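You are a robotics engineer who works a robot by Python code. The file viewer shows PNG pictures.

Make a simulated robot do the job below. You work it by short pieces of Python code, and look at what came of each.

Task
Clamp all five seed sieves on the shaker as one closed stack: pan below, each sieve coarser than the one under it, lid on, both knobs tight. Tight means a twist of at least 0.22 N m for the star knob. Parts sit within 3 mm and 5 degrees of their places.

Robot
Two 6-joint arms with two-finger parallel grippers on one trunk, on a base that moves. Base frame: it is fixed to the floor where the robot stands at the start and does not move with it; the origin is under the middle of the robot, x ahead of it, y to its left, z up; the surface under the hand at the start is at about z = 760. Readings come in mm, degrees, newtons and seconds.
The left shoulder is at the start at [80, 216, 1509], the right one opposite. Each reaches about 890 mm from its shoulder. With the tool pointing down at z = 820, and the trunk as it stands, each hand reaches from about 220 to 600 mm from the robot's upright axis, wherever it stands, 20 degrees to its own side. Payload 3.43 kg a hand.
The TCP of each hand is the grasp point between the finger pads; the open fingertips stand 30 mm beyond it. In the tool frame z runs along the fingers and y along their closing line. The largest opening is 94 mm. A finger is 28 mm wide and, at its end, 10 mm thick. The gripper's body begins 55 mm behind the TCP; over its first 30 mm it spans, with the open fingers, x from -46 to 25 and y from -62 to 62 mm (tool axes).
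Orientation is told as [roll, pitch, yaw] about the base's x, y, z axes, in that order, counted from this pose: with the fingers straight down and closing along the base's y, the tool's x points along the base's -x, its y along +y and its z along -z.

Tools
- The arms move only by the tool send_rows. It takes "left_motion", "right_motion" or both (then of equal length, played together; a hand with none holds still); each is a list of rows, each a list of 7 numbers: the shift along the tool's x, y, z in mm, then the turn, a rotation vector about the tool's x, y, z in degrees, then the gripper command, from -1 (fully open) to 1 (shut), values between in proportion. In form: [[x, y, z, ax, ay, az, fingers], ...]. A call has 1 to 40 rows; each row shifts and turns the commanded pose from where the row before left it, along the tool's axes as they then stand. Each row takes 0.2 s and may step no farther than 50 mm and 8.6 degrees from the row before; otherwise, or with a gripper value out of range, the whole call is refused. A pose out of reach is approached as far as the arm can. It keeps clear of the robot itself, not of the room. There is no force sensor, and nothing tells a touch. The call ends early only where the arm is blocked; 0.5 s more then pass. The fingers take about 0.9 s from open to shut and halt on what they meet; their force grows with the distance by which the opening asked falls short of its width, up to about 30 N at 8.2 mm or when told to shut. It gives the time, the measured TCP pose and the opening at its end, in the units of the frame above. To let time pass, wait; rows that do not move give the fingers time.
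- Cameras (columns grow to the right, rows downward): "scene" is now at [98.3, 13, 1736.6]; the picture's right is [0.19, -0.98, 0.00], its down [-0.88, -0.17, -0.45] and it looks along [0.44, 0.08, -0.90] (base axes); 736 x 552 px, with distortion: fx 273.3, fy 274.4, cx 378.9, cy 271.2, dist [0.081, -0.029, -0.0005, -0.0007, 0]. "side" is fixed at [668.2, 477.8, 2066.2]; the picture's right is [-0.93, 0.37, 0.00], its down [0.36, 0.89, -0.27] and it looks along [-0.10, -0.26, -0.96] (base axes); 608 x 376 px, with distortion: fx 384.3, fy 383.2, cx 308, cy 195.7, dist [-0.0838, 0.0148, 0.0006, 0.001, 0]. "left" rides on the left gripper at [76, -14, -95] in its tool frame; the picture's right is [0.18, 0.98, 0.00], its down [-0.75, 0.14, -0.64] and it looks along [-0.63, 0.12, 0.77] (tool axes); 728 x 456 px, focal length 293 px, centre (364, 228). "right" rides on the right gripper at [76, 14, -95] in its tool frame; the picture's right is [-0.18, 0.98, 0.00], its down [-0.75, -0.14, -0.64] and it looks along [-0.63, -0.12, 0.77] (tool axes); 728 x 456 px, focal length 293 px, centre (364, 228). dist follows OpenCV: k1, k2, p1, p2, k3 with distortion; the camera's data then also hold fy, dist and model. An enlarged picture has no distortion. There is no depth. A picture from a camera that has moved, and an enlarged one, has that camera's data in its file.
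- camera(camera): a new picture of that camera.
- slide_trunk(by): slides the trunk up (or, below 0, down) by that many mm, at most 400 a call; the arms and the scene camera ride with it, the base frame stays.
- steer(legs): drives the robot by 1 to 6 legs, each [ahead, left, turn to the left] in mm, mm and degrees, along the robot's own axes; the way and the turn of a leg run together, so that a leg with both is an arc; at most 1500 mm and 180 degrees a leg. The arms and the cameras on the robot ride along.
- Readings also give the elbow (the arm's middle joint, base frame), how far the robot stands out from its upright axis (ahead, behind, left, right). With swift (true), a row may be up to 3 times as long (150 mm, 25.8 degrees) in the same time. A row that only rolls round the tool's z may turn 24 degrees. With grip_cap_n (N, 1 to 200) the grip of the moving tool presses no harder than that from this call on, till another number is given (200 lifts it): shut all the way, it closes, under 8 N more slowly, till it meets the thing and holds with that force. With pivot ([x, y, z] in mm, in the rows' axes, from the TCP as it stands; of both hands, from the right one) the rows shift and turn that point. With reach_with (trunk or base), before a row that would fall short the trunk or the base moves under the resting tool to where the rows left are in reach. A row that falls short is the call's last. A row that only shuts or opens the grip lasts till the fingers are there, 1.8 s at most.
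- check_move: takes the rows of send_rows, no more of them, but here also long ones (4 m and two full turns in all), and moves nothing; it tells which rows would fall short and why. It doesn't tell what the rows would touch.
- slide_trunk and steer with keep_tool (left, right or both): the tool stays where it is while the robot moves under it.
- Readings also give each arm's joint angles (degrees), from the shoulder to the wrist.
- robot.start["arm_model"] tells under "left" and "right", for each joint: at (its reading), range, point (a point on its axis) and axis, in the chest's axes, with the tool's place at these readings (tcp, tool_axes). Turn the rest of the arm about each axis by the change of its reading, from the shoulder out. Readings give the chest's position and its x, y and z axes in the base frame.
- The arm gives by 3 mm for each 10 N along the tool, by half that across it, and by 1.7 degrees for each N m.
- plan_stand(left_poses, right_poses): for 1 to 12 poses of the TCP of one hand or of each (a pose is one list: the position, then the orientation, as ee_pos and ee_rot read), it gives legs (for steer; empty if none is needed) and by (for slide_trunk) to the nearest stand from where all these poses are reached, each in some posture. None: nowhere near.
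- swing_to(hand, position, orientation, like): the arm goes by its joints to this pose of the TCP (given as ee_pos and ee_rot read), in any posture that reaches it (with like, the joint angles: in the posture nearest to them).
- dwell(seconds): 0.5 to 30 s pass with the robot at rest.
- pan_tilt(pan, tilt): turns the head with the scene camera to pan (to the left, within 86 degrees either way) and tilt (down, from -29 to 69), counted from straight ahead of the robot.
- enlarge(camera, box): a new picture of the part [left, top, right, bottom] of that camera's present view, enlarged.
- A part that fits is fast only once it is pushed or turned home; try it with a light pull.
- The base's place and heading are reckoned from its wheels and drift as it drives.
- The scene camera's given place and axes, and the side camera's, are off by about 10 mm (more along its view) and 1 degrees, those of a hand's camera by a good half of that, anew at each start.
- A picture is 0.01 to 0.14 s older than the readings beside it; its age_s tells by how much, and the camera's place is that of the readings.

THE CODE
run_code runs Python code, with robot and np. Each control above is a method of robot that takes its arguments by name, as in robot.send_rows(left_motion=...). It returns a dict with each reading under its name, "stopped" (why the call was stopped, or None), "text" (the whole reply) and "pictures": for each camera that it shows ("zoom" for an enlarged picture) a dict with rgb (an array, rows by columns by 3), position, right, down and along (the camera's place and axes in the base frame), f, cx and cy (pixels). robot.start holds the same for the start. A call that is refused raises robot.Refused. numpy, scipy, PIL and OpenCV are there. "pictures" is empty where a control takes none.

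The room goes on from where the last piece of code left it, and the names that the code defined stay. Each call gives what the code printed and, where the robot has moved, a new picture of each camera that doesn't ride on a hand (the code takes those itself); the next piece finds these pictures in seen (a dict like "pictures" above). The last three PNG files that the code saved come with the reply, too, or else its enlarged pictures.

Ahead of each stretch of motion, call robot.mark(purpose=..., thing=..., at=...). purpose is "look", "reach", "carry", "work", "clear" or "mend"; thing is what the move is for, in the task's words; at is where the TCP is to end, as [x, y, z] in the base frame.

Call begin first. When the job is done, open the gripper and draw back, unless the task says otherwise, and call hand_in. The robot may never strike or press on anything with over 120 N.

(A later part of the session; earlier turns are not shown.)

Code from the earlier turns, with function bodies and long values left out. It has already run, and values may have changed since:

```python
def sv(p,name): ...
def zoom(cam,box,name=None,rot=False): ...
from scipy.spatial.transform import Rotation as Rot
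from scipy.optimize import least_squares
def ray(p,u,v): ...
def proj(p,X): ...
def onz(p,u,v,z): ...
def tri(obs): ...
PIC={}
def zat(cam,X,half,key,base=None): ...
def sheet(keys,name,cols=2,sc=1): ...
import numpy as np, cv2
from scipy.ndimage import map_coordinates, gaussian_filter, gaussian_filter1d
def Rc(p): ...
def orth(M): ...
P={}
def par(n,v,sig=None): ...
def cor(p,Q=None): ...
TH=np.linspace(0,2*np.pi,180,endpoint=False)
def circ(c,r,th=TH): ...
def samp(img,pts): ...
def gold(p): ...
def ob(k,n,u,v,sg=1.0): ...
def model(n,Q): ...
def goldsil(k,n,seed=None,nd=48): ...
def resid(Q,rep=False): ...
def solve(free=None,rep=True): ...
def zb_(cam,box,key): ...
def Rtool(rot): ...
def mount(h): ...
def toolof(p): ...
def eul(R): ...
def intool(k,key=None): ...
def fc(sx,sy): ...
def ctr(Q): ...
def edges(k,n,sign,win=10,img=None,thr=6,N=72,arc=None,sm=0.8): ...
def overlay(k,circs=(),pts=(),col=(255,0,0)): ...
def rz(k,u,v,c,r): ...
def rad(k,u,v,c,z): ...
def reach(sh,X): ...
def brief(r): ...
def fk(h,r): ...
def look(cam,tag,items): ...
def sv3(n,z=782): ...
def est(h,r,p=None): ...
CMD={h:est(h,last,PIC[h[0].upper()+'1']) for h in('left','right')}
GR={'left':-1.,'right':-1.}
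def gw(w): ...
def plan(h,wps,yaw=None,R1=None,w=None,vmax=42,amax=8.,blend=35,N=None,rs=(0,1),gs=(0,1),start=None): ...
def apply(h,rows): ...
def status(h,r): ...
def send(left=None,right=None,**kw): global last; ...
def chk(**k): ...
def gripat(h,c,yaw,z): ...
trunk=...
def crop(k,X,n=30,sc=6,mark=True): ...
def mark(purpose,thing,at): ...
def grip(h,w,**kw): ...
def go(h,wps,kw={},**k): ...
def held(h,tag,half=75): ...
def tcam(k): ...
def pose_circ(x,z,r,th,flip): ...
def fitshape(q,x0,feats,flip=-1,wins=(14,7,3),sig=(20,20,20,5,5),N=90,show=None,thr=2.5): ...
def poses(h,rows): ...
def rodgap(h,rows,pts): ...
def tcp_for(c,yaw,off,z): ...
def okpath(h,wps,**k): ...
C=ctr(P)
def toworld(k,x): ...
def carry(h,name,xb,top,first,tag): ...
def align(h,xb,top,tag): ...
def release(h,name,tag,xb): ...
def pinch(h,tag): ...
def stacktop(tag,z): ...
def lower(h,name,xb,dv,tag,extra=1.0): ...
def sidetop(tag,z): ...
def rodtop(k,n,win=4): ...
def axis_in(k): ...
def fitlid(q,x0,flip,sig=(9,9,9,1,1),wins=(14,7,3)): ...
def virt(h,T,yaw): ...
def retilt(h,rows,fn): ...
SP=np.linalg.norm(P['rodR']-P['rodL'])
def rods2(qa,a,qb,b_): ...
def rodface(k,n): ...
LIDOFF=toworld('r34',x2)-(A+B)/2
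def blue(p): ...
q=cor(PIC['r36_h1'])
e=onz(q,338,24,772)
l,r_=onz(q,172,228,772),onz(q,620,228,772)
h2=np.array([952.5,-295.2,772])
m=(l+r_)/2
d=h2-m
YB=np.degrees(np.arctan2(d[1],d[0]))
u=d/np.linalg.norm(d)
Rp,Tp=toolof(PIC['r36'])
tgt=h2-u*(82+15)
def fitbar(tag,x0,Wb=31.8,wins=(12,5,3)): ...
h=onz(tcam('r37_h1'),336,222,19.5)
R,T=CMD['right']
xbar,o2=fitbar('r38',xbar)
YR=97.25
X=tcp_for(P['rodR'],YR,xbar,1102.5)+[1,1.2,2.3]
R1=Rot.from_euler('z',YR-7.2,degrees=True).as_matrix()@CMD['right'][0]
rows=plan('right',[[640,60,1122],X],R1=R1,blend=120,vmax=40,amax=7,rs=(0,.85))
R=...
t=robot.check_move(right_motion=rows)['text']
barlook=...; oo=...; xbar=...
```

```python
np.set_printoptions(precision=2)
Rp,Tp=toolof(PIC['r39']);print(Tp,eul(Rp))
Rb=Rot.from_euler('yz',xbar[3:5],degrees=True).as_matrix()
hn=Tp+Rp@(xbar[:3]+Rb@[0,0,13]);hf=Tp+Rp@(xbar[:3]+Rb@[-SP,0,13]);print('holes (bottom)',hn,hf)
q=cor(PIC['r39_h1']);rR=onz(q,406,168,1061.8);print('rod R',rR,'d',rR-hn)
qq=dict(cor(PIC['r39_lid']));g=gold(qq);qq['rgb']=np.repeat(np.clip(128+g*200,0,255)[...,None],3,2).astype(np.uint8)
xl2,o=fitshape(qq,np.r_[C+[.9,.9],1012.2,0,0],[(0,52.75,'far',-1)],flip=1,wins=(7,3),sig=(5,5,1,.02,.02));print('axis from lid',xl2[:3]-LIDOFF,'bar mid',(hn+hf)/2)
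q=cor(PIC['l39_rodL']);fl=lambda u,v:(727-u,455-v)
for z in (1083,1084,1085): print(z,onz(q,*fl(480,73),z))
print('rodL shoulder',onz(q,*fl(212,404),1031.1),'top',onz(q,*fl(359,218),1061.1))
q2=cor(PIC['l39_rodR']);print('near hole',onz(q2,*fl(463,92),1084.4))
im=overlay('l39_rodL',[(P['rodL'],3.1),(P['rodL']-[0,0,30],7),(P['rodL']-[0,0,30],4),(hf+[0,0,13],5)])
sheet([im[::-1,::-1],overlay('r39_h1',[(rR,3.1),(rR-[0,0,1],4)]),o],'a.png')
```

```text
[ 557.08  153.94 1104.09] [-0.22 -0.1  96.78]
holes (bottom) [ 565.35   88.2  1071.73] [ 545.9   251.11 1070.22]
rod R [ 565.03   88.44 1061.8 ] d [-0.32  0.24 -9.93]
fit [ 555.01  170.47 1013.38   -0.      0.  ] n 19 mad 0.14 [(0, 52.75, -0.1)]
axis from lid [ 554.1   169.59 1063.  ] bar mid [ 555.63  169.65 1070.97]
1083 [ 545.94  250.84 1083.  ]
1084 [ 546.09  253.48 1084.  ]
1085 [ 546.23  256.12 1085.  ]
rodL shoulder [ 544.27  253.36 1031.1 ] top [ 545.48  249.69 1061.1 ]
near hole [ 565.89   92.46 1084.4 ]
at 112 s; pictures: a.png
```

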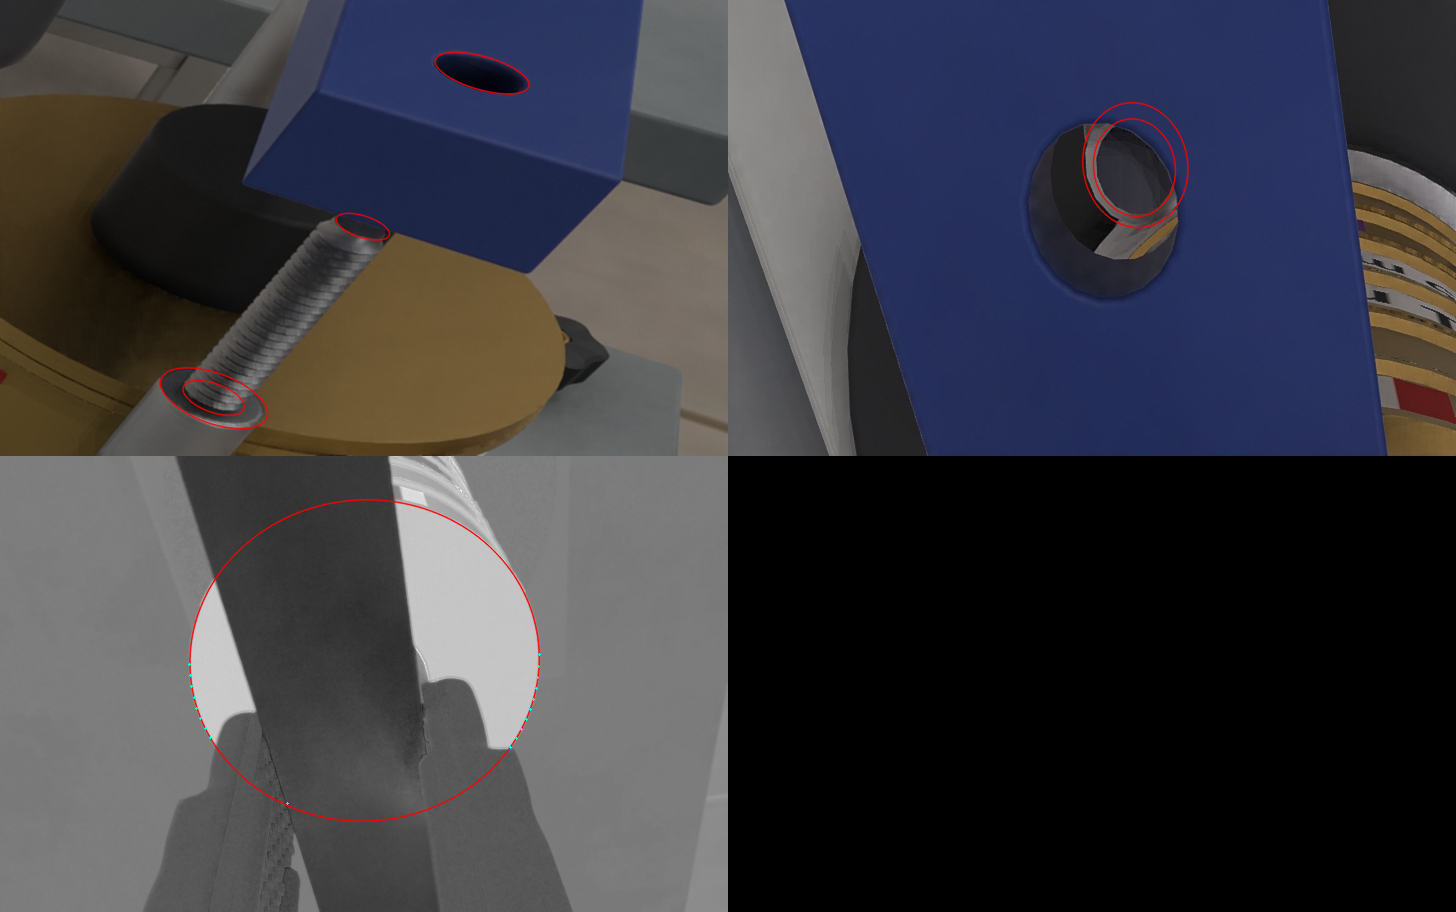

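```python
R,T=CMD['right'];piv=T+R@(xbar[:3]+[0,0,13])
M=Rot.from_euler('z',.38,degrees=True).as_matrix()@Rot.from_rotvec(R[:,1]*np.radians(-.4)).as_matrix()
T1=piv+M@(T-piv)+[-.35,.2,-4];R1=M@R
rows=plan('right',[T1],R1=R1,N=2)+plan('right',[T1+[0,0,-10]],N=4,start=(R1,T1))
send(right=rows)
barlook('r40');xbar,oo=fitbar('r40',xbar)
sheet([oo[0],'r40_lid',PIC['l40_rodL']['rgb'][::-1,::-1],PIC['l40_rodR']['rgb'][::-1,::-1]],'a.png')
```

```text
right cmd [ 557.17  155.46 1091.26] [-0.18 -0.53 97.5 ] | read [556.1, 153.9, 1090.5] [-0.1, -0.6, 97.5] fk [ 556.04  153.76 1091.54] w 31.7 j [-43.7, 34.2, 0.0, 74.9, 0.3, -108.6, -43.6]
t 113.3 stopped None trunk [-840.0, 0.0] [116.4, -90.1, 1506.6]
bar [66.18 -0.33 19.24  0.68 -0.03] 112 mad 0.18 hole med 0.3
at 113 s; pictures: scene, side, a.png
```

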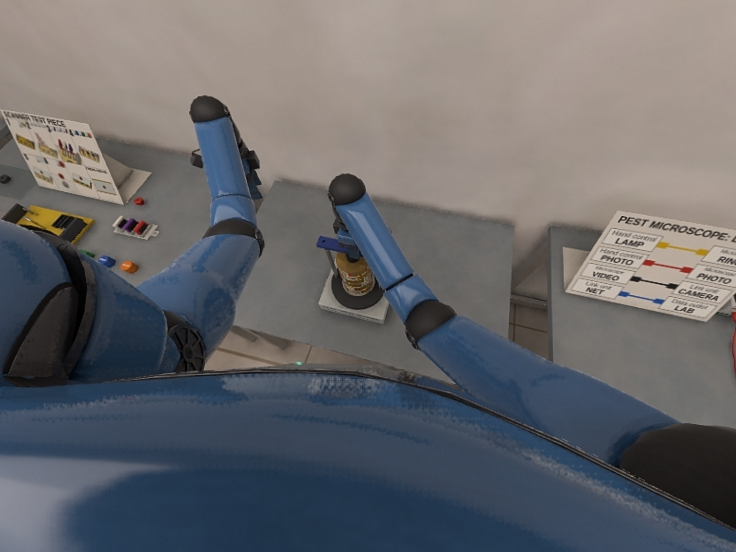

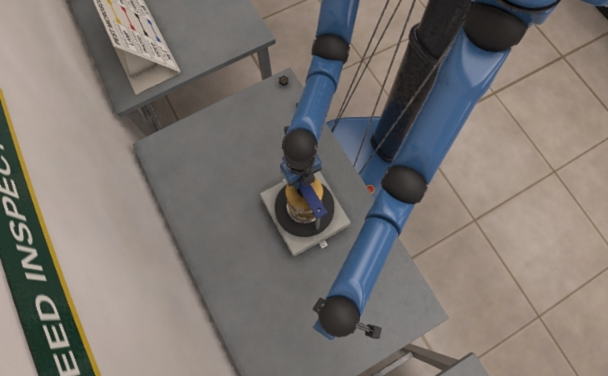

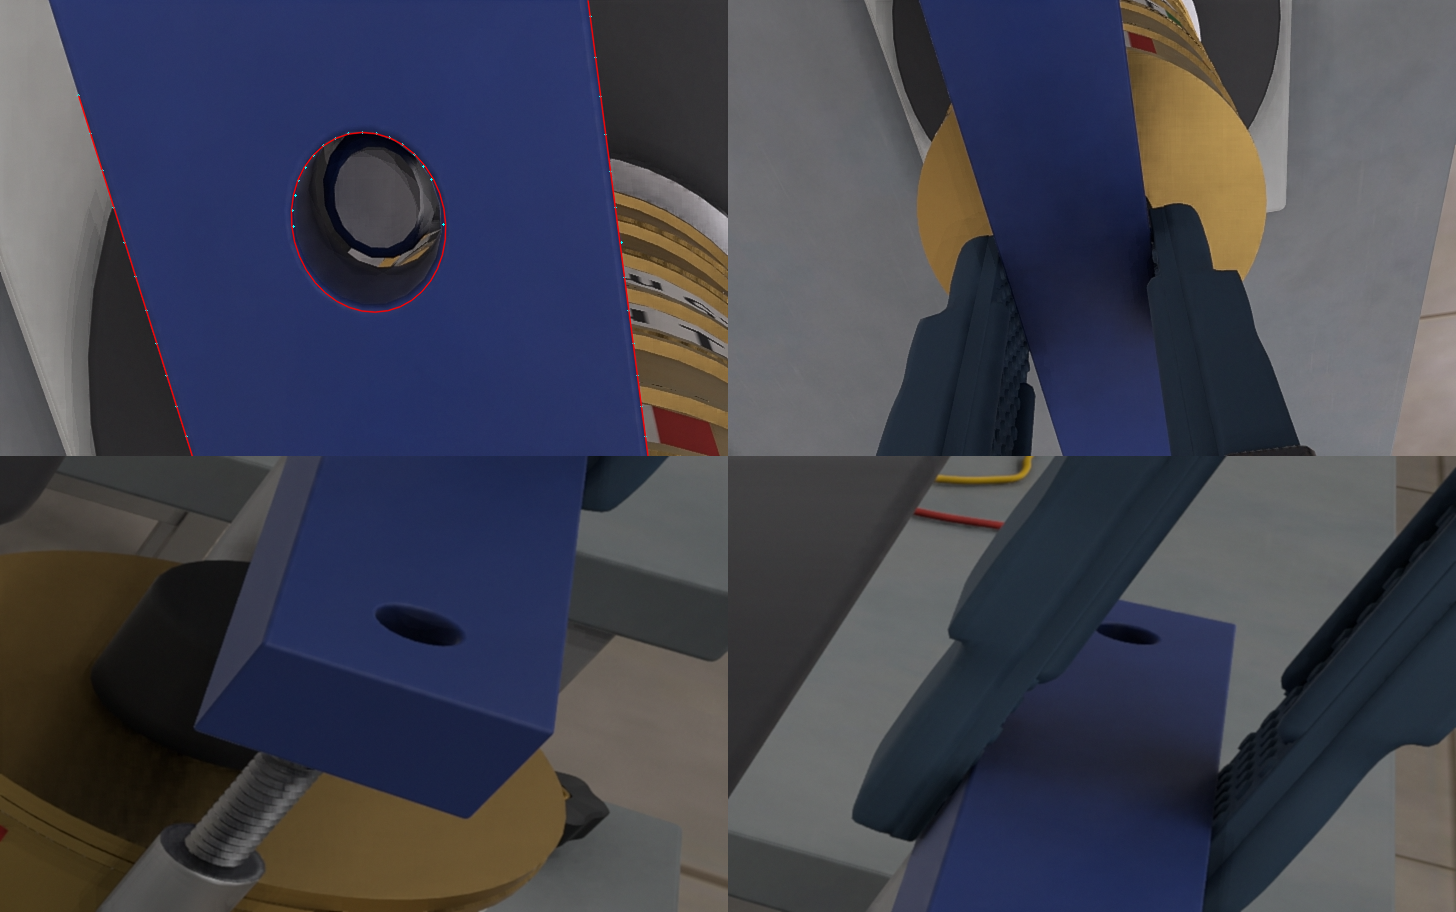

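```python
T=CMD['right'][1].copy();X=T+[0.5,0.1,-27];mark('carry','clamp bar',X)
go('right',[X],vmax=7)
barlook('r41');xbar,oo=fitbar('r41',xbar)
look('left','l41',dict(all=(np.r_[C,1035],45)))
Rp,Tp=toolof(PIC['r41']);print(Tp,eul(Rp),Tp+Rp@xbar[:3])
sheet([oo[0],PIC['l41_all']['rgb'][::-1,::-1],PIC['l41_rodL']['rgb'][::-1,::-1],PIC['l41_rodR']['rgb'][::-1,::-1]],'a.png')
```

```text
right cmd [ 557.67  155.56 1064.26] [-0.18 -0.53 97.5 ] | read [557.9, 155.3, 1065.2] [-0.3, -0.6, 97.4] fk [ 555.78  155.52 1065.59] w 31.7 j [-43.7, 33.6, 0.0, 71.3, 0.2, -104.3, -43.7]
t 114.6 stopped None trunk [-840.0, 0.0] [114.7, -89.5, 1505.9]
bar [66.28 -0.32 19.1   0.54 -0.04] 112 mad 0.18 hole med 1.0
[ 557.4   155.61 1064.11] [-0.25 -0.41 97.41] [ 566.33   90.08 1044.54]
at 115 s; pictures: scene, side, a.png
```

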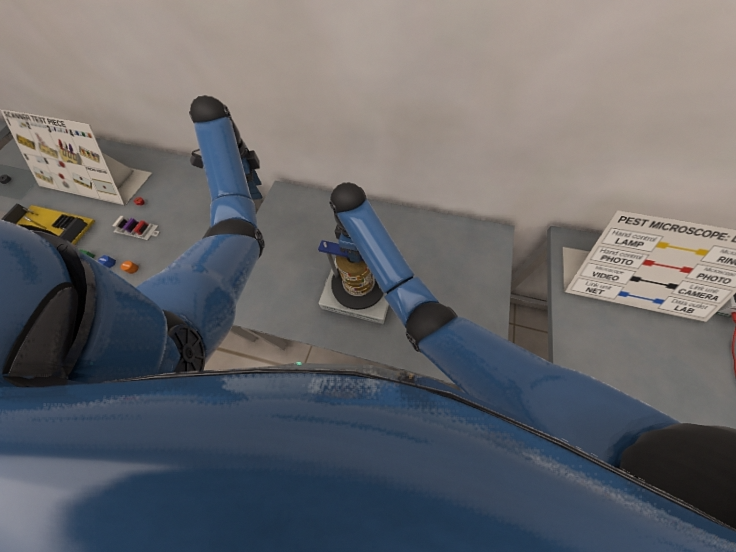

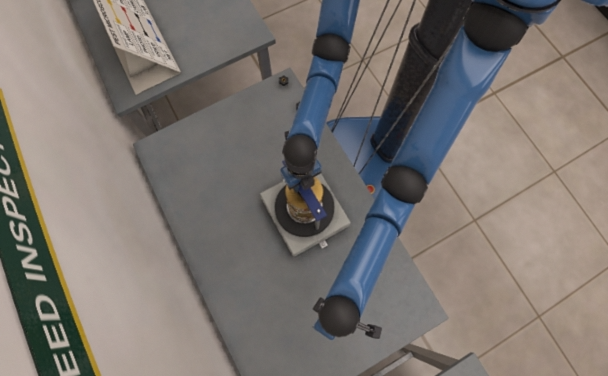

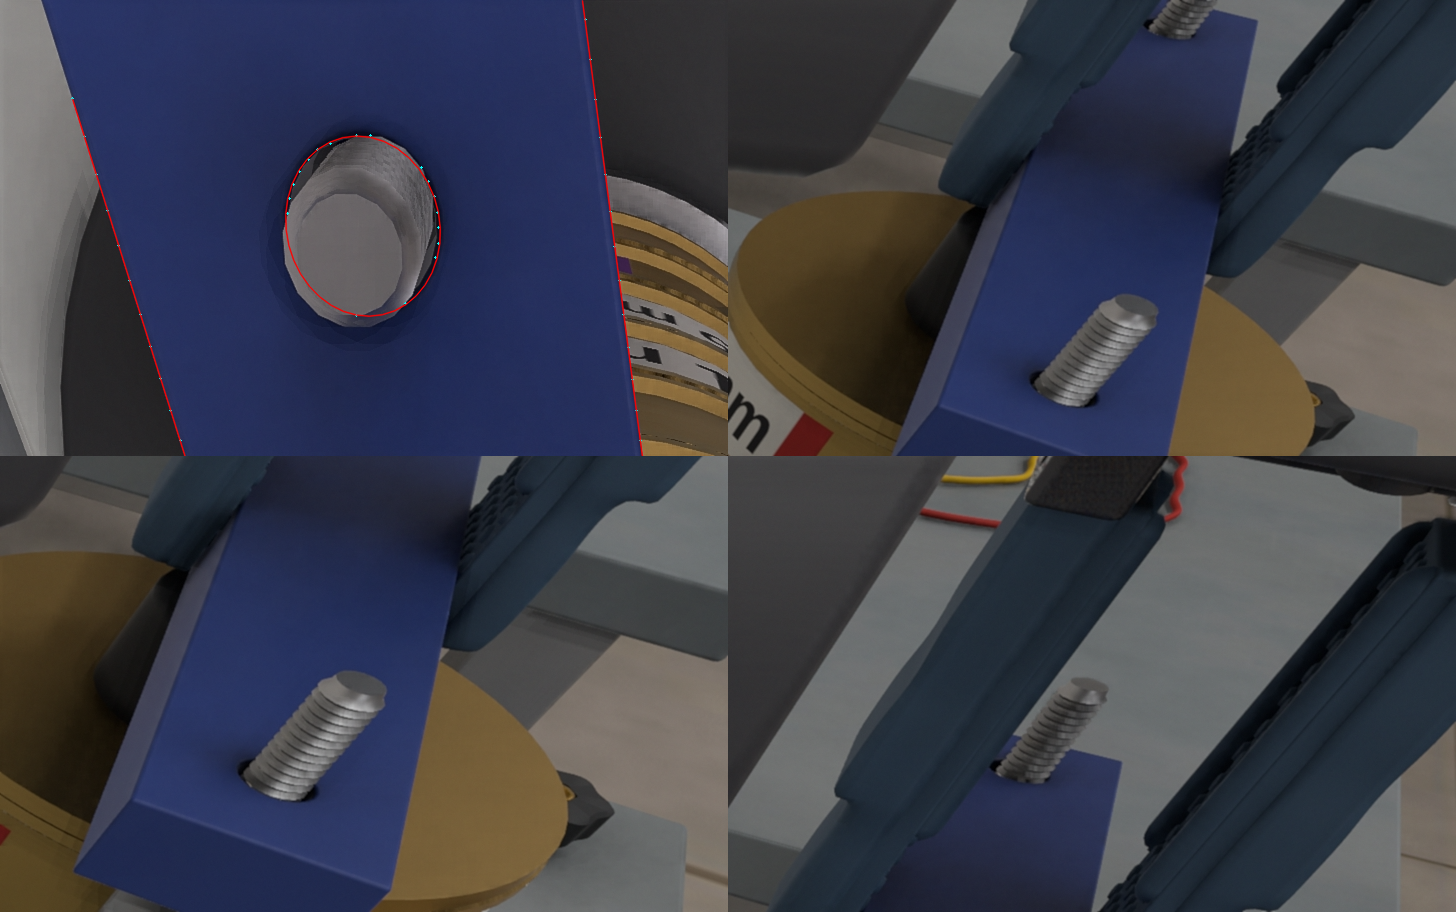

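```python
def star(k,c,z=776,show=None):
    "radial outline of the knob at height z"
    p=PIC[k];q=cor(p);g=gaussian_filter(p['rgb'].astype(float).mean(2),1.0);out=[]
    rs=np.arange(13,27,.05)
    for a in np.radians(np.arange(0,360,3)):
        X=np.c_[c[0]+rs*np.cos(a),c[1]+rs*np.sin(a),0*rs+z];gr=np.gradient(samp(g,proj(q,X)));out.append((a,rs[gr.argmax()]))
    return np.array(out)
for k,n in(('r0_k1','k1'),('r0_k2','k2'),('r4_k1','k1'),('r2_k1','k1')):
    S=star(k,P[n]);v=cor(PIC[k])['position'][:2]-P[n][:2];av=np.arctan2(v[1],v[0]);sel=np.cos(S[:,0]-av)<.1
    a=S[sel,0];Am=np.c_[a*0+1,np.cos(6*a),np.sin(6*a),np.cos(a),np.sin(a)];co=np.linalg.lstsq(Am,S[sel,1],rcond=None)[0]
    print(k,'mean %.1f amp %.1f lobe at %.1f'%(co[0],np.hypot(co[1],co[2]),np.degrees(np.arctan2(co[2],co[1]))/6%60),co[3:],'max %.1f min %.1f'%(S[sel,1].max(),S[sel,1].min()))
look('left','l41',dict(k1=(P['k1'],30),k2=(P['k2'],30)))
ims=[overlay('r2_k1',[(np.r_[P['k1'][:2],z],21.5) for z in(777,767)]),overlay('l31_rodL',[(np.r_[P['k1'][:2],z],r) for z,r in((777,21.5),(767,21.5),(759,10))])[::-1,::-1],PIC['l41_k1']['rgb'][::-1,::-1],'r4_k1']
sheet(ims,'a.png')
```

```text
r0_k1 mean 18.8 amp 1.3 lobe at 12.2 [0.59 0.  ] max 20.7 min 17.5
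r0_k2 mean 18.6 amp 1.2 lobe at 7.2 [ 1.   -1.22] max 21.6 min 17.5
r4_k1 mean 18.9 amp 1.3 lobe at 11.4 [-1.13  0.69] max 21.6 min 17.9
r2_k1 mean 18.5 amp 1.2 lobe at 11.5 [-1.54  1.85] max 22.3 min 17.4
at 115 s; pictures: a.png
```

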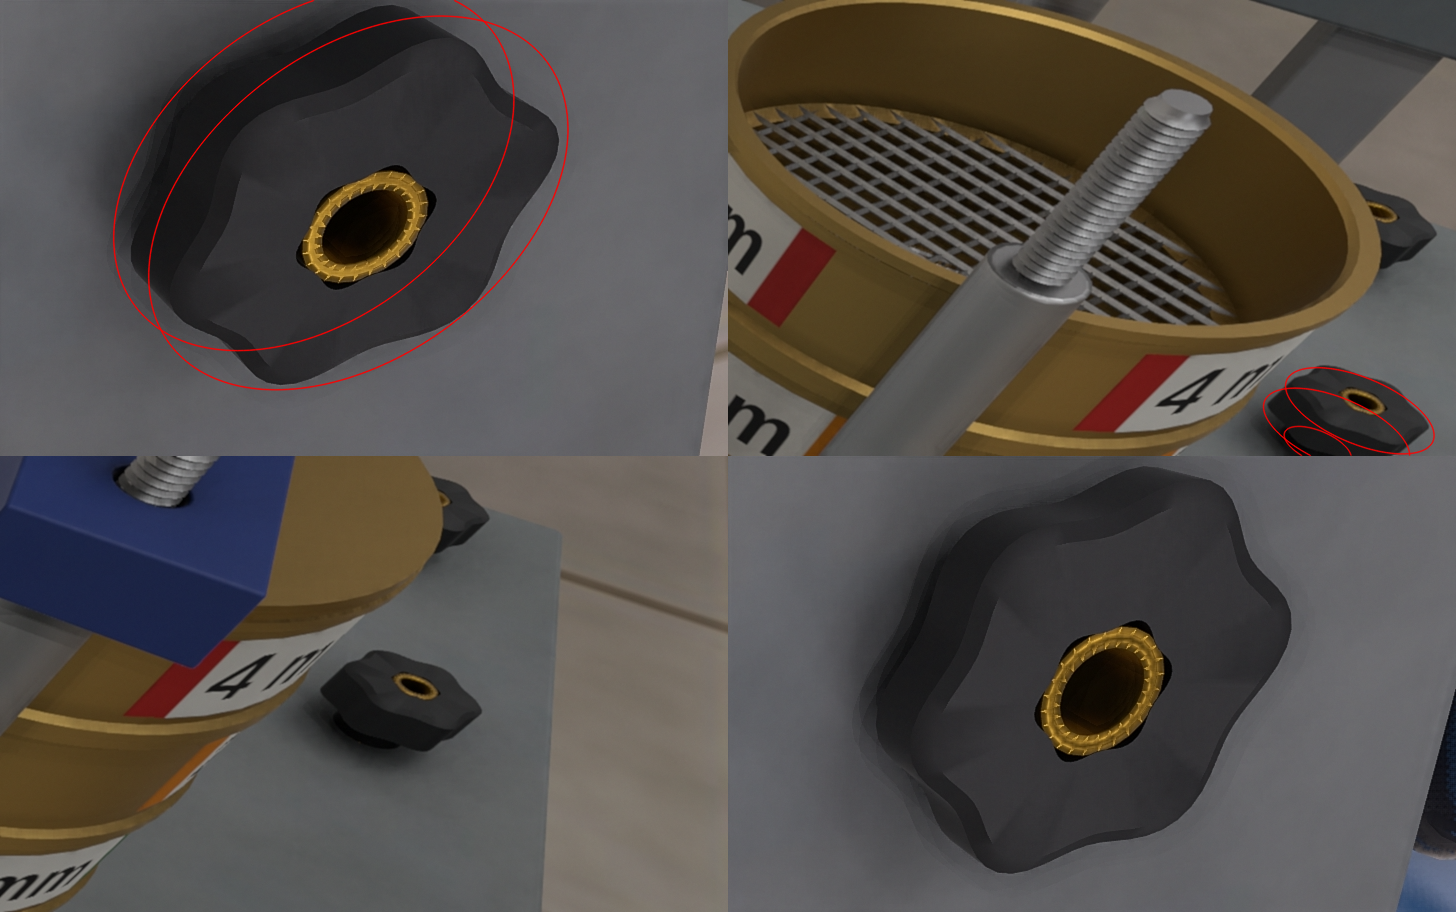

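```python
np.set_printoptions(precision=1)
T=CMD['right'][1].copy();R=CMD['right'][0]
X=np.r_[P['k1'][:2]+[.5,.5],828]
GR0=GR['right'];GR['right']=gw(52)
up=plan('right',[T+[0,0,20]],N=2)
rows=up+plan('right',[[492,135,1083],[440,20,1010],X+[0,10,60],X],yaw=131.7,w=56,blend=40,vmax=44,rs=(.25,.9),start=(R,T+[0,0,20]))
GR['right']=GR0
for R_,T_ in poses('right',rows): print(T_,eul(R_))
t=robot.check_move(right_motion=rows)['text'];print(t,rodgap('right',rows,[(0,0,40)]))
if 'short' not in t:
    mark('clear','clamp bar',T+[0,0,20]);grip('right',52)
    mark('reach','star knob',[X[0],X[1],792]);send(right=rows)
    look('right','r42',dict(k1=(P['k1'],28)));look('left','l42',dict(all=(np.r_[C,1035],55)));look('scene','c42',dict(shk=([556,170,1000],80)))
    print(toolof(PIC['r42'])[1],eul(toolof(PIC['r42'])[0]))
    sheet([overlay('r42_k1',[(P['k1'],6.2)]),'r42',PIC['l42_all']['rgb'][::-1,::-1],'c42_shk'],'a.png')
```

```text
[ 557.7  155.6 1074.3] [-0.2 -0.5 97.5]
[ 557.7  155.6 1084.3] [-0.2 -0.5 97.5]
[ 553.6  154.3 1084.2] [-0.2 -0.5 97.5]
[ 541.3  150.4 1083.9] [-0.2 -0.5 97.5]
[ 521.1  143.6 1083.2] [-0.2 -0.5 97.5]
[ 496.1  128.5 1077.4] [-0.2 -0.5 97.5]
[ 476.3  100.3 1061. ] [-0.2 -0.5 98.1]
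[ 460.7   65.9 1039.1] [ -0.2  -0.5 100.9]
[ 446.3   31.  1017.3] [ -0.2  -0.4 104.5]
[437.7  -6.  995.9] [ -0.2  -0.4 108.1]
[433.7 -44.2 975. ] [ -0.1  -0.3 111.8]
[430.  -82.4 954.2] [ -0.1  -0.2 115.4]
[ 426.2 -120.6  933.4] [ -0.1  -0.2 119.1]
[ 422.5 -158.8  912.6] [ -0.1  -0.1 122.7]
[ 419.5 -190.3  890.9] [ -0.   -0.1 126.3]
[ 418.2 -205.9  865.6] [ -0.   -0.  129.8]
[ 418.  -211.1  844.9] [ -0.   -0.  131.6]
[ 418.  -213.2  832.2] [  0.    0.  131.7]
[ 418.  -213.9  828. ] [  0.    0.  131.7]
every row is in reach [19.3]
right cmd [ 557.7  155.6 1064.3] [-0.2 -0.5 97.5] | read [557.6, 153.6, 1061.0] [-0.2, -0.6, 97.4] fk [ 555.4  154.5 1061.8] w 51.6 j [-43.7, 33.3, 0.0, 71.2, 0.2, -103.9, -43.7]
t 115.6 stopped None trunk [-840.0, 0.0] [115.1, -89.5, 1505.7]
right cmd [ 418.  -213.9  828. ] [  0.    0.  131.7] | read [416.7, -215.3, 824.8] [0.1, -0.1, 131.7] fk [ 414.6 -215.9  825. ] w 61.3 j [-11.5, -21.2, 0.0, 94.9, 0.0, -73.8, -110.2]
t 120.4 stopped None trunk [-840.0, 0.0] [115.0, -89.6, 1505.8]
[ 416.5 -215.9  824.3] [  0.1   0.1 131.6]
at 120 s; pictures: scene, side, a.png
```

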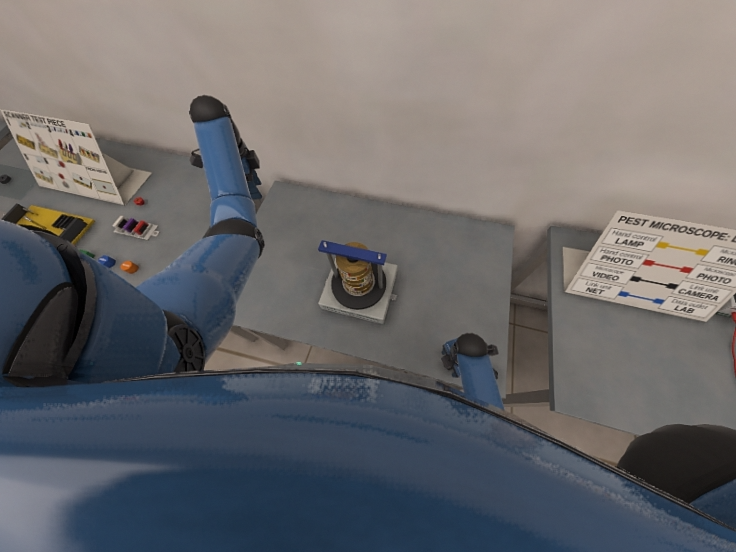

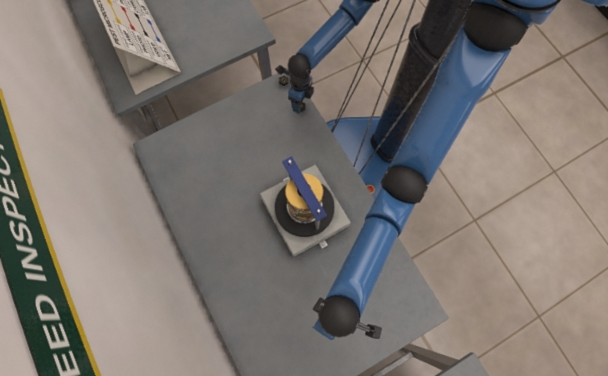

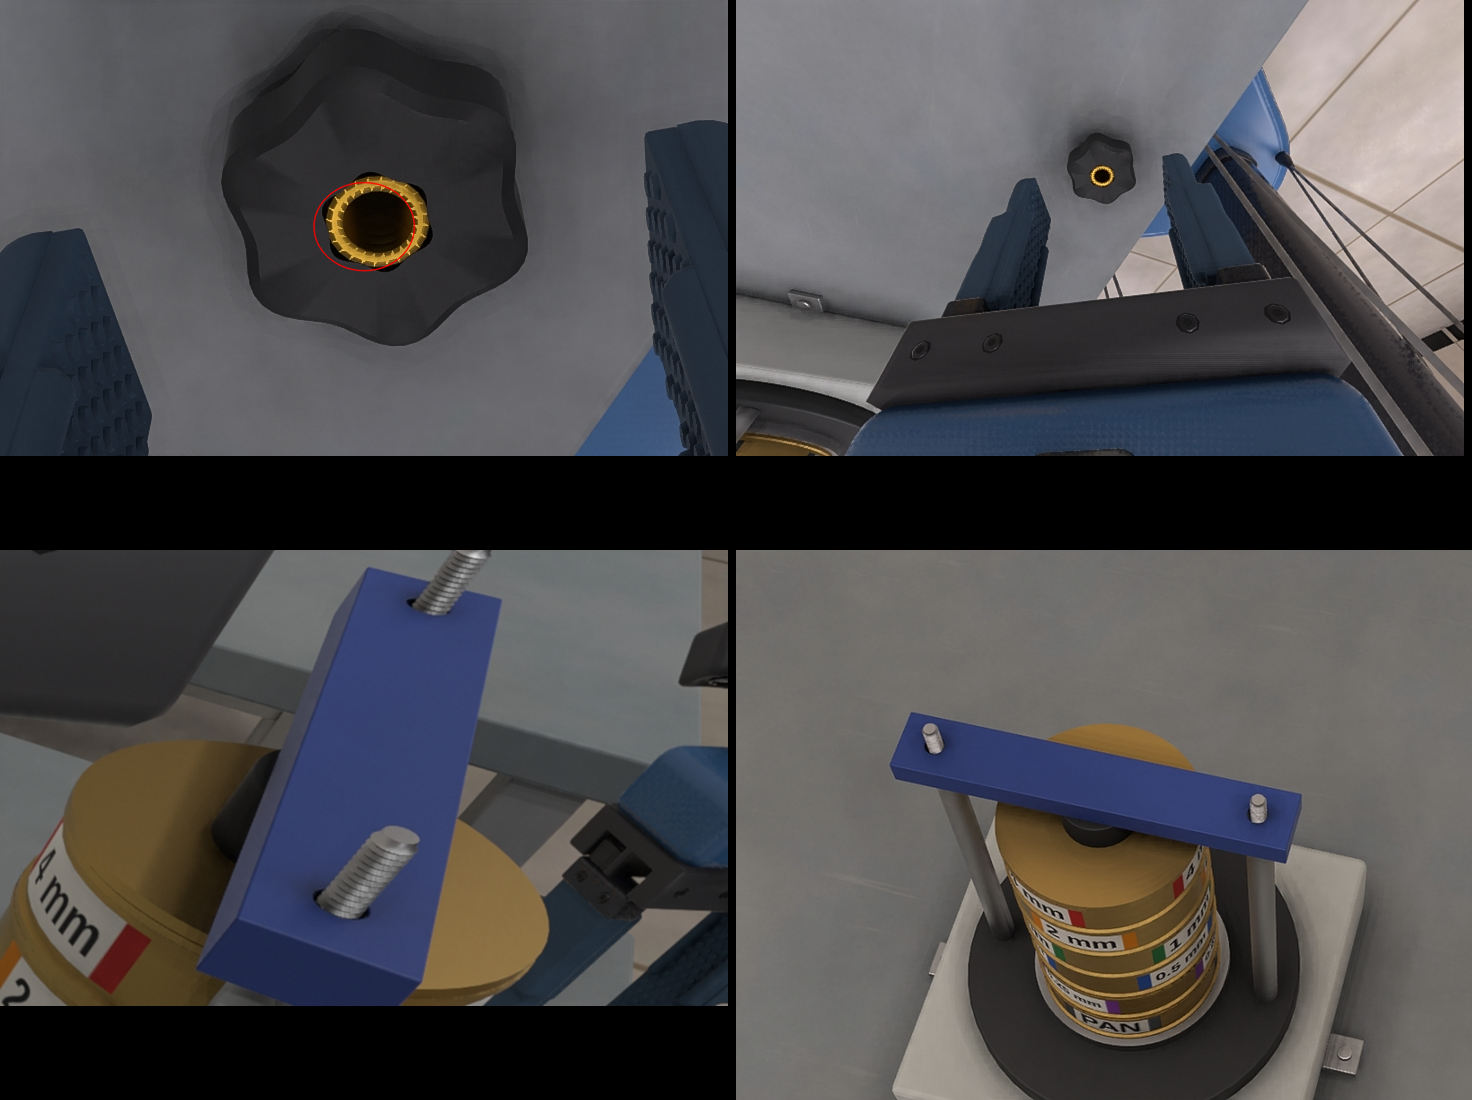

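```python
def bush(k):
    p=PIC[k];im=p['rgb'].astype(float);m=((im[...,0]-im[...,2]>28)&(im[...,0]>im[...,1])).astype(np.uint8)
    m=cv2.morphologyEx(m,cv2.MORPH_CLOSE,np.ones((3,3)));cs,_=cv2.findContours(m,cv2.RETR_EXTERNAL,cv2.CHAIN_APPROX_NONE)
    H,W=m.shape;cs=[c for c in cs if len(c)>80];c=min(cs,key=lambda c:np.linalg.norm(c[:,0].mean(0)-(W/2,H/2)))
    return c[:,0].astype(float)
def fitknob(k,q,x0,flip,zsig=5,Rb=None):
    "x: bush top centre and lobe angle, in the frame of q"
    pts=bush(k);x=np.array(x0,float);p=PIC[k];im=p['rgb'].astype(float);g=gaussian_filter(im.mean(2),1.);bl=(im[...,2]-im[...,0]>14).astype(float)
    def back(uv,z):
        d=((uv[:,0]-q['cx'])/q['f'])[:,None]*q['right']+((uv[:,1]-q['cy'])/q['f'])[:,None]*q['down']+q['along']
        return q['position']+d*((z-q['position'][2])/d[:,2])[:,None]
    def cfit(z):
        X=back(pts,z);A=np.c_[2*X[:,:2],np.ones(len(X))];s_=np.linalg.lstsq(A,(X[:,:2]**2).sum(1),rcond=None)[0];return s_[:2],np.sqrt(s_[2]+s_[:2]@s_[:2])
    x[:2],rb=cfit(x[2])
    if Rb:
        x[2]=q['position'][2]+(x[2]-q['position'][2])*Rb/rb;x[:2],rb=cfit(x[2])
    v=q['position'][:2]-x[:2];av=np.arctan2(v[1],v[0]);rs=np.arange(15.5,23,.05);S=[]
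    for a in av+np.radians(np.arange(100,261,2)):
        uv=proj(q,np.c_[x[0]+rs*np.cos(a),x[1]+rs*np.sin(a),0*rs+x[2]-3*flip])
        if samp(bl,uv).max()>.5 or uv.min()<2 or uv[:,1].max()>g.shape[0]-3: continue
        gr=abs(np.gradient(samp(g,uv)));S.append((a,rs[gr.argmax()]))
    S=np.array(S);a=S[:,0]
    so=least_squares(lambda c:c[0]+c[1]*np.cos(6*a)+c[2]*np.sin(6*a)-S[:,1],[18.8,0,0],loss='cauchy',f_scale=.3).x
    x[3]=np.degrees(np.arctan2(so[2],so[1]))/6
    o=p['rgb'].copy();rr=so[0]+so[1]*np.cos(6*TH)+so[2]*np.sin(6*TH)
    cv2.polylines(o,[np.int32(proj(q,np.c_[x[0]+rr*np.cos(TH),x[1]+rr*np.sin(TH),0*TH+x[2]-3*flip])*16)],True,(255,0,0),1,cv2.LINE_AA,4)
    cv2.polylines(o,[np.int32(proj(q,circ(x[:3],rb))*16)],True,(0,255,255),1,cv2.LINE_AA,4)
    print('knob',np.array2string(x,precision=2),'bush r %.3f star r %.2f amp %.2f'%(rb,so[0],np.hypot(so[1],so[2])));return x,o
xk,o=fitknob('r42_k1',cor(PIC['r42_k1']),np.r_[P['k1'][:2],779.3,0],1)
for k,n in(('r4_k1','k1'),('r2_k1','k1'),('r0_k1','k1'),('r0_k2','k2')): fitknob(k,cor(PIC[k]),np.r_[P[n][:2],779.5,0],1)
Rp,Tp=toolof(PIC['r42']);tgt=np.r_[xk[:2],792.0]
X=CMD['right'][1]+tgt-Tp
rows=plan('right',[X],w=48,vmax=12);mark('reach','star knob',tgt)
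send(right=rows+[[0]*6+[1]])
R,T=CMD['right'];look('right','r43',dict(k=(T+R@[0,0,15],28)))
xk,o2=fitknob('r43_k',tcam('r43_k'),[0,0,12.5,0],-1)
sheet([o,o2],'a.png')
```

```text
knob [ 416.3  -215.63  779.3    11.95] bush r 6.313 star r 19.49 amp 1.30
knob [ 417.29 -214.21  779.5    11.9 ] bush r 6.324 star r 19.39 amp 1.43
knob [ 417.45 -214.18  779.5    11.96] bush r 6.326 star r 19.94 amp 1.29
knob [ 417.57 -214.45  779.5    12.16] bush r 6.397 star r 19.03 amp 1.35
knob [ 437.61 -345.47  779.5     7.64] bush r 6.442 star r 19.45 amp 1.31
right cmd [ 417.8 -213.6  795.7] [  0.    0.  131.7] | read [416.3, -215.9, 793.6] [-0.3, 0.0, 131.8] fk [ 414.3 -215.5  793.8] w 38.8 j [-11.6, -19.1, 0.0, 87.2, 0.0, -68.0, -110.1]
t 122.9 stopped None trunk [-840.0, 0.0] [114.7, -89.6, 1505.9]
knob [ 0.8  -0.07 12.5   0.24] bush r 6.248 star r 19.68 amp 1.37
at 123 s; pictures: scene, side, a.png
```

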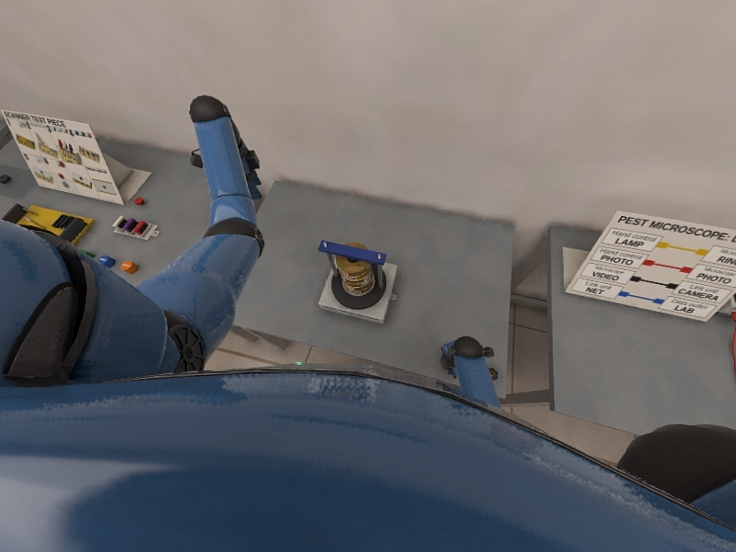

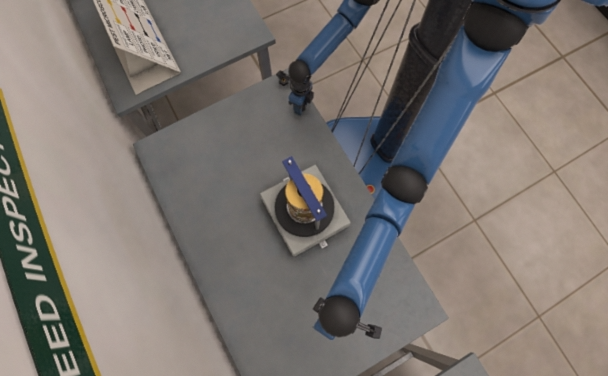

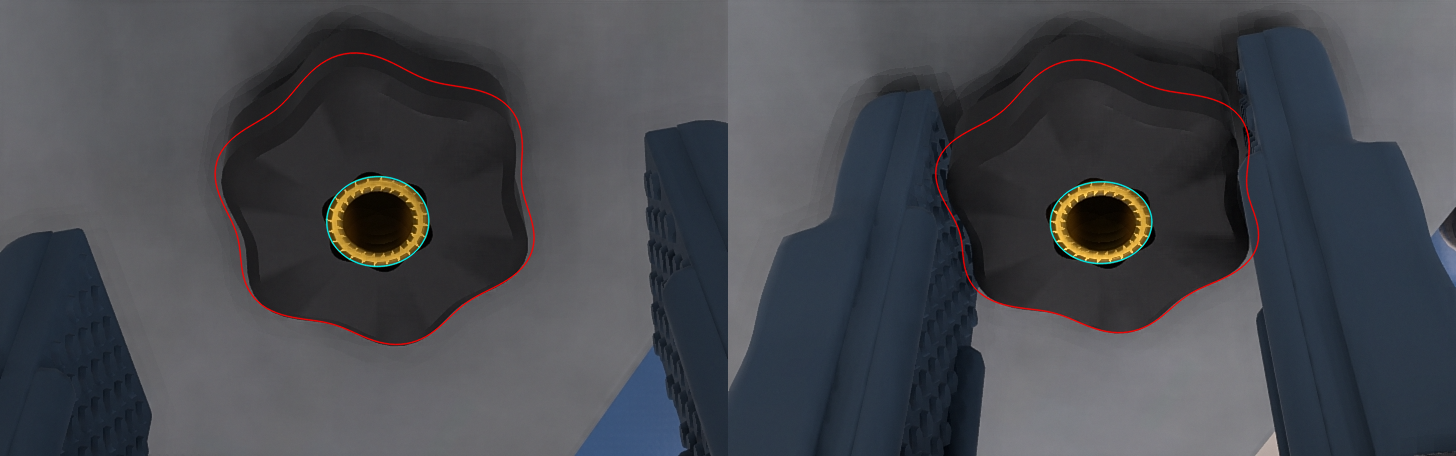

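```python
xk,o2=fitknob('r43_k',tcam('r43_k'),[0,0,13.5,0],-1,Rb=6.31)
T=CMD['right'][1].copy();X=np.r_[P['rodL'][:2],1101.5]+[1,1.3,2]
YK=59.8+166
rows=plan('right',[T+[3,10,110],[455,40,1020],[495,195,1114],X],yaw=YK,blend=50,vmax=44,rs=(.1,.9))
for R_,T_ in poses('right',rows): print(T_,eul(R_))
t=robot.check_move(right_motion=rows)['text'];print(t)
if 'short' not in t:
    mark('carry','star knob',X-[1,1.3,12]);send(right=rows)
    R,T=CMD['right'];look('right','r44',dict(k=(T+R@[0,0,15],28),bar=(T+R@[0,0,55],55),rodR=(P['rodR'],10)))
    look('left','l44',dict(rodL=(P['rodL'],22)))
    xk,o2=fitknob('r44_k',tcam('r44_k'),xk,-1)
    print(toolof(PIC['r44'])[1],eul(toolof(PIC['r44'])[0]))
    sheet(['r44','r44_bar',overlay('r44_rodR',[(P['rodR'],3.1)]),PIC['l44_rodL']['rgb'][::-1,::-1]],'a.png')
```

```text
knob [ 0.01 -0.2  13.58  0.19] bush r 6.310 star r 19.86 amp 1.38
[ 417.9 -213.3  799.1] [  0.    0.  131.7]
[ 418.2 -212.4  809.3] [  0.    0.  131.7]
[ 418.7 -210.9  826.2] [  0.    0.  132.8]
[ 419.3 -208.7  850. ] [  0.    0.  136.4]
[ 420.5 -203.   880. ] [  0.    0.  142.5]
[ 423.7 -182.7  910.8] [  0.    0.  149.1]
[ 428.8 -146.6  932.5] [  0.    0.  155.7]
[ 434.2 -108.1  950.5] [  0.    0.  162.3]
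[439.6 -69.6 968.6] [  0.    0.  168.9]
[445.  -31.  986.7] [  0.    0.  175.5]
[ 450.5    7.4 1004.9] [   0.    0. -178.]
[ 457.3   45.1 1024.3] [   0.     0.  -171.4]
[ 465.7   81.6 1045.2] [   0.     0.  -164.8]
[ 475.   117.4 1066.9] [   0.     0.  -158.2]
[ 484.2  153.  1088.5] [   0.     0.  -151.6]
[ 496.   185.  1103.5] [   0.    0. -145.]
[ 511.1  211.1 1108.5] [   0.     0.  -138.9]
[ 525.7  229.9 1107.6] [   0.     0.  -135.3]
[ 536.8  242.6 1105.3] [   0.     0.  -134.2]
[ 543.4  250.2 1104. ] [   0.     0.  -134.2]
[ 545.7  252.8 1103.5] [   0.     0.  -134.2]
every row is in reach
right cmd [ 545.7  252.8 1103.5] [   0.     0.  -134.2] | read [545.2, 252.1, 1100.3] [0.0, -0.1, -134.5] fk [ 544.6  252.  1101.2] w 38.8 j [-49.9, 51.2, 0.0, 45.2, -0.1, -96.6, -165.6]
t 127.7 stopped None trunk [-840.0, 0.0] [115.1, -89.5, 1505.8]
knob [ 0.11 -0.2  13.58  0.22] bush r 6.223 star r 19.75 amp 1.20
[ 546.2  252.1 1101.2] [   0.1   -0.1 -134.6]
at 128 s; pictures: scene, side, a.png
```

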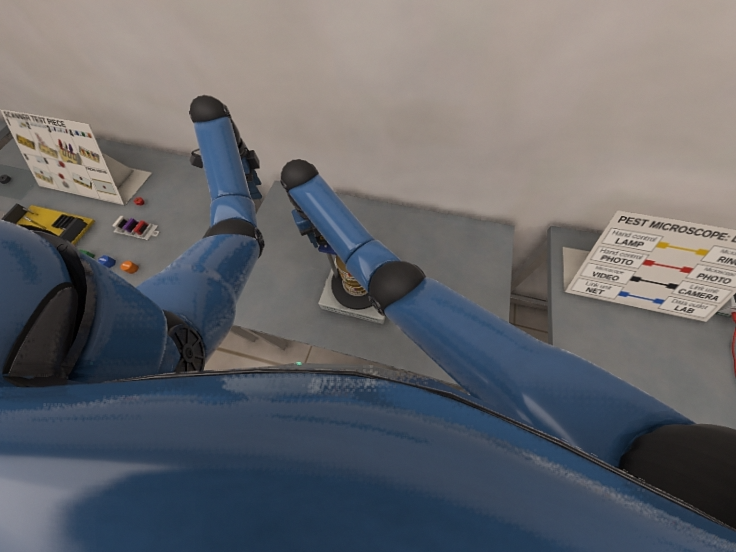

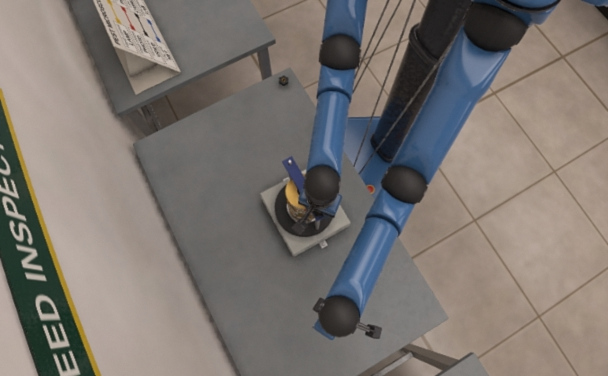

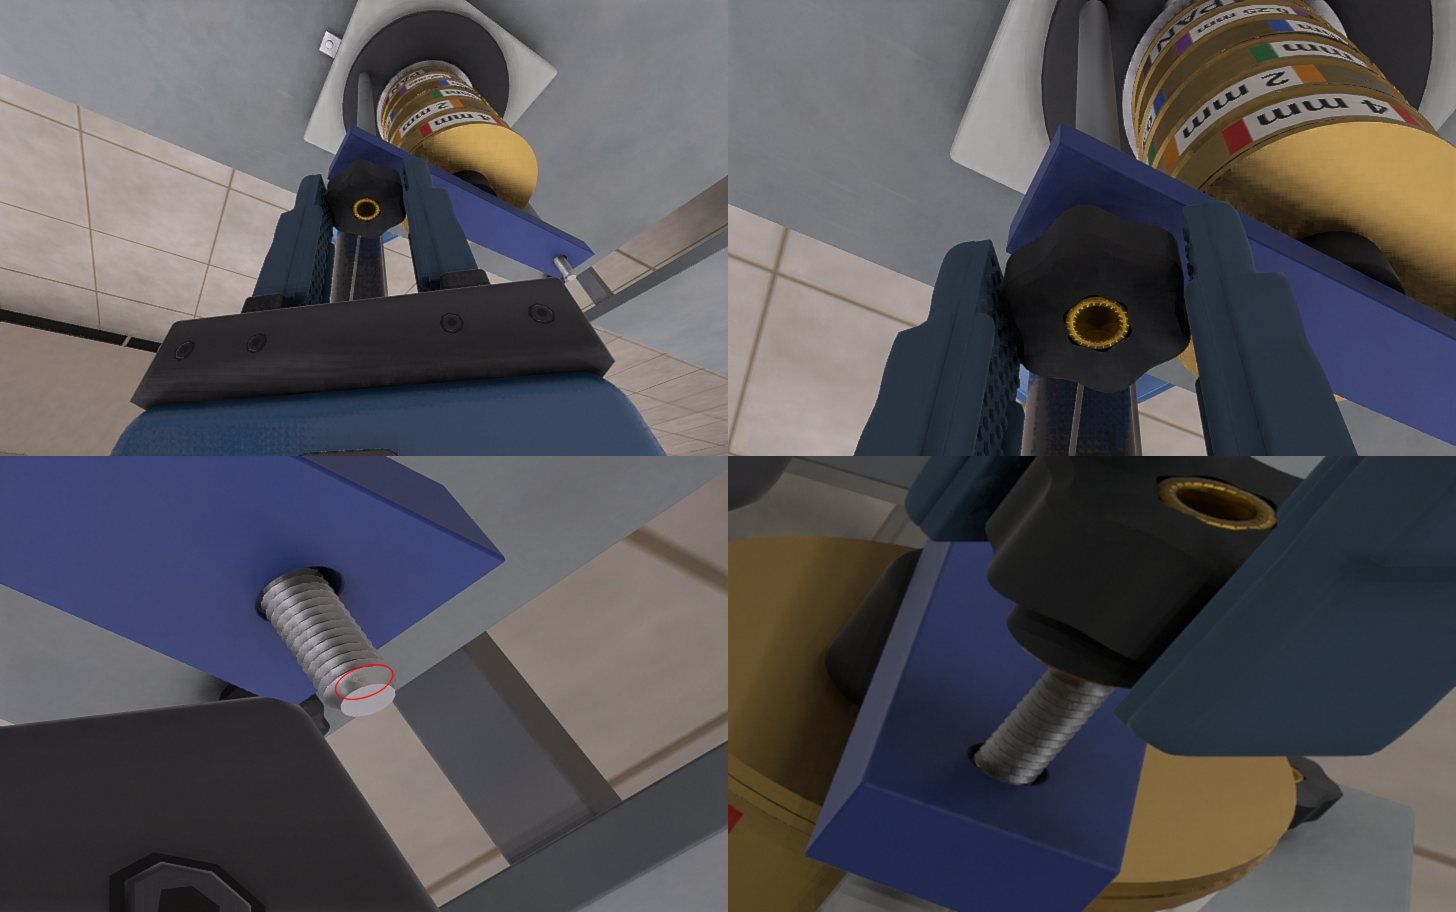

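```python
np.set_printoptions(precision=2)
look('right','r44',dict(boltL=(P['boltL'],15),lid=(np.r_[C,1012],62),shaft=(P['rodL']-[0,0,110],30)))
def register(tag,pts,lines=()):
    "shift (and small turn) of this shot that fits known points; returns knob-axis error in the world"
    def cam(k,e):
        q=cor(PIC[k]);M=Rot.from_rotvec(np.radians(e[3:])).as_matrix();q=dict(q)
        for a in('right','down','along'): q[a]=M@q[a]
        q['position']=q['position']+e[:3];return q
    def F(e):
        r=[(proj(cam(k,e),X)[0]-uv)/sg for k,X,uv,sg in pts]
        return np.concatenate(r+[e[:3]/1.5,e[3:]/.1])
    so=least_squares(F,np.zeros(6));print('shot',so.x,'res',so.fun[:-6]);e=so.x
    R,T=toolof(PIC[tag]);p=cor(PIC[tag])['position'];M=Rot.from_rotvec(np.radians(e[3:])).as_matrix()
    return M@R,p+e[:3]+M@(T-p)
qq=dict(cor(PIC['r44_lid']));g=gold(qq);qq['rgb']=np.repeat(np.clip(128+g*200,0,255)[...,None],3,2).astype(np.uint8)
xl2,o=fitshape(qq,np.r_[C+[.9,.9],1012.2,0,0],[(0,52.75,'far',-1)],flip=1,wins=(7,3),sig=(5,5,1,.02,.02))
sheet([crop('r44_boltL',P['boltL'],60,3),overlay('r44_shaft',[(P['rodL']-[0,0,z],7) for z in(60,100,150,200)]),overlay('r44_lid',[(xl2[:3],52.75)]),overlay('l44_rodL',[(P['rodL']-[0,0,17.3],4),(P['rodL']-[0,0,8],4),(P['rodL']+[0,0,25.5],6.3),(P['rodL']+[0,0,5],10)])[::-1,::-1]],'a.png')
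```

```text
fit [ 554.66  169.77 1013.84    0.      0.  ] n 20 mad 0.16 [(0, 52.75, 0.0)]
r44_boltL pred 365.0 226.3
at 128 s; pictures: a.png
```

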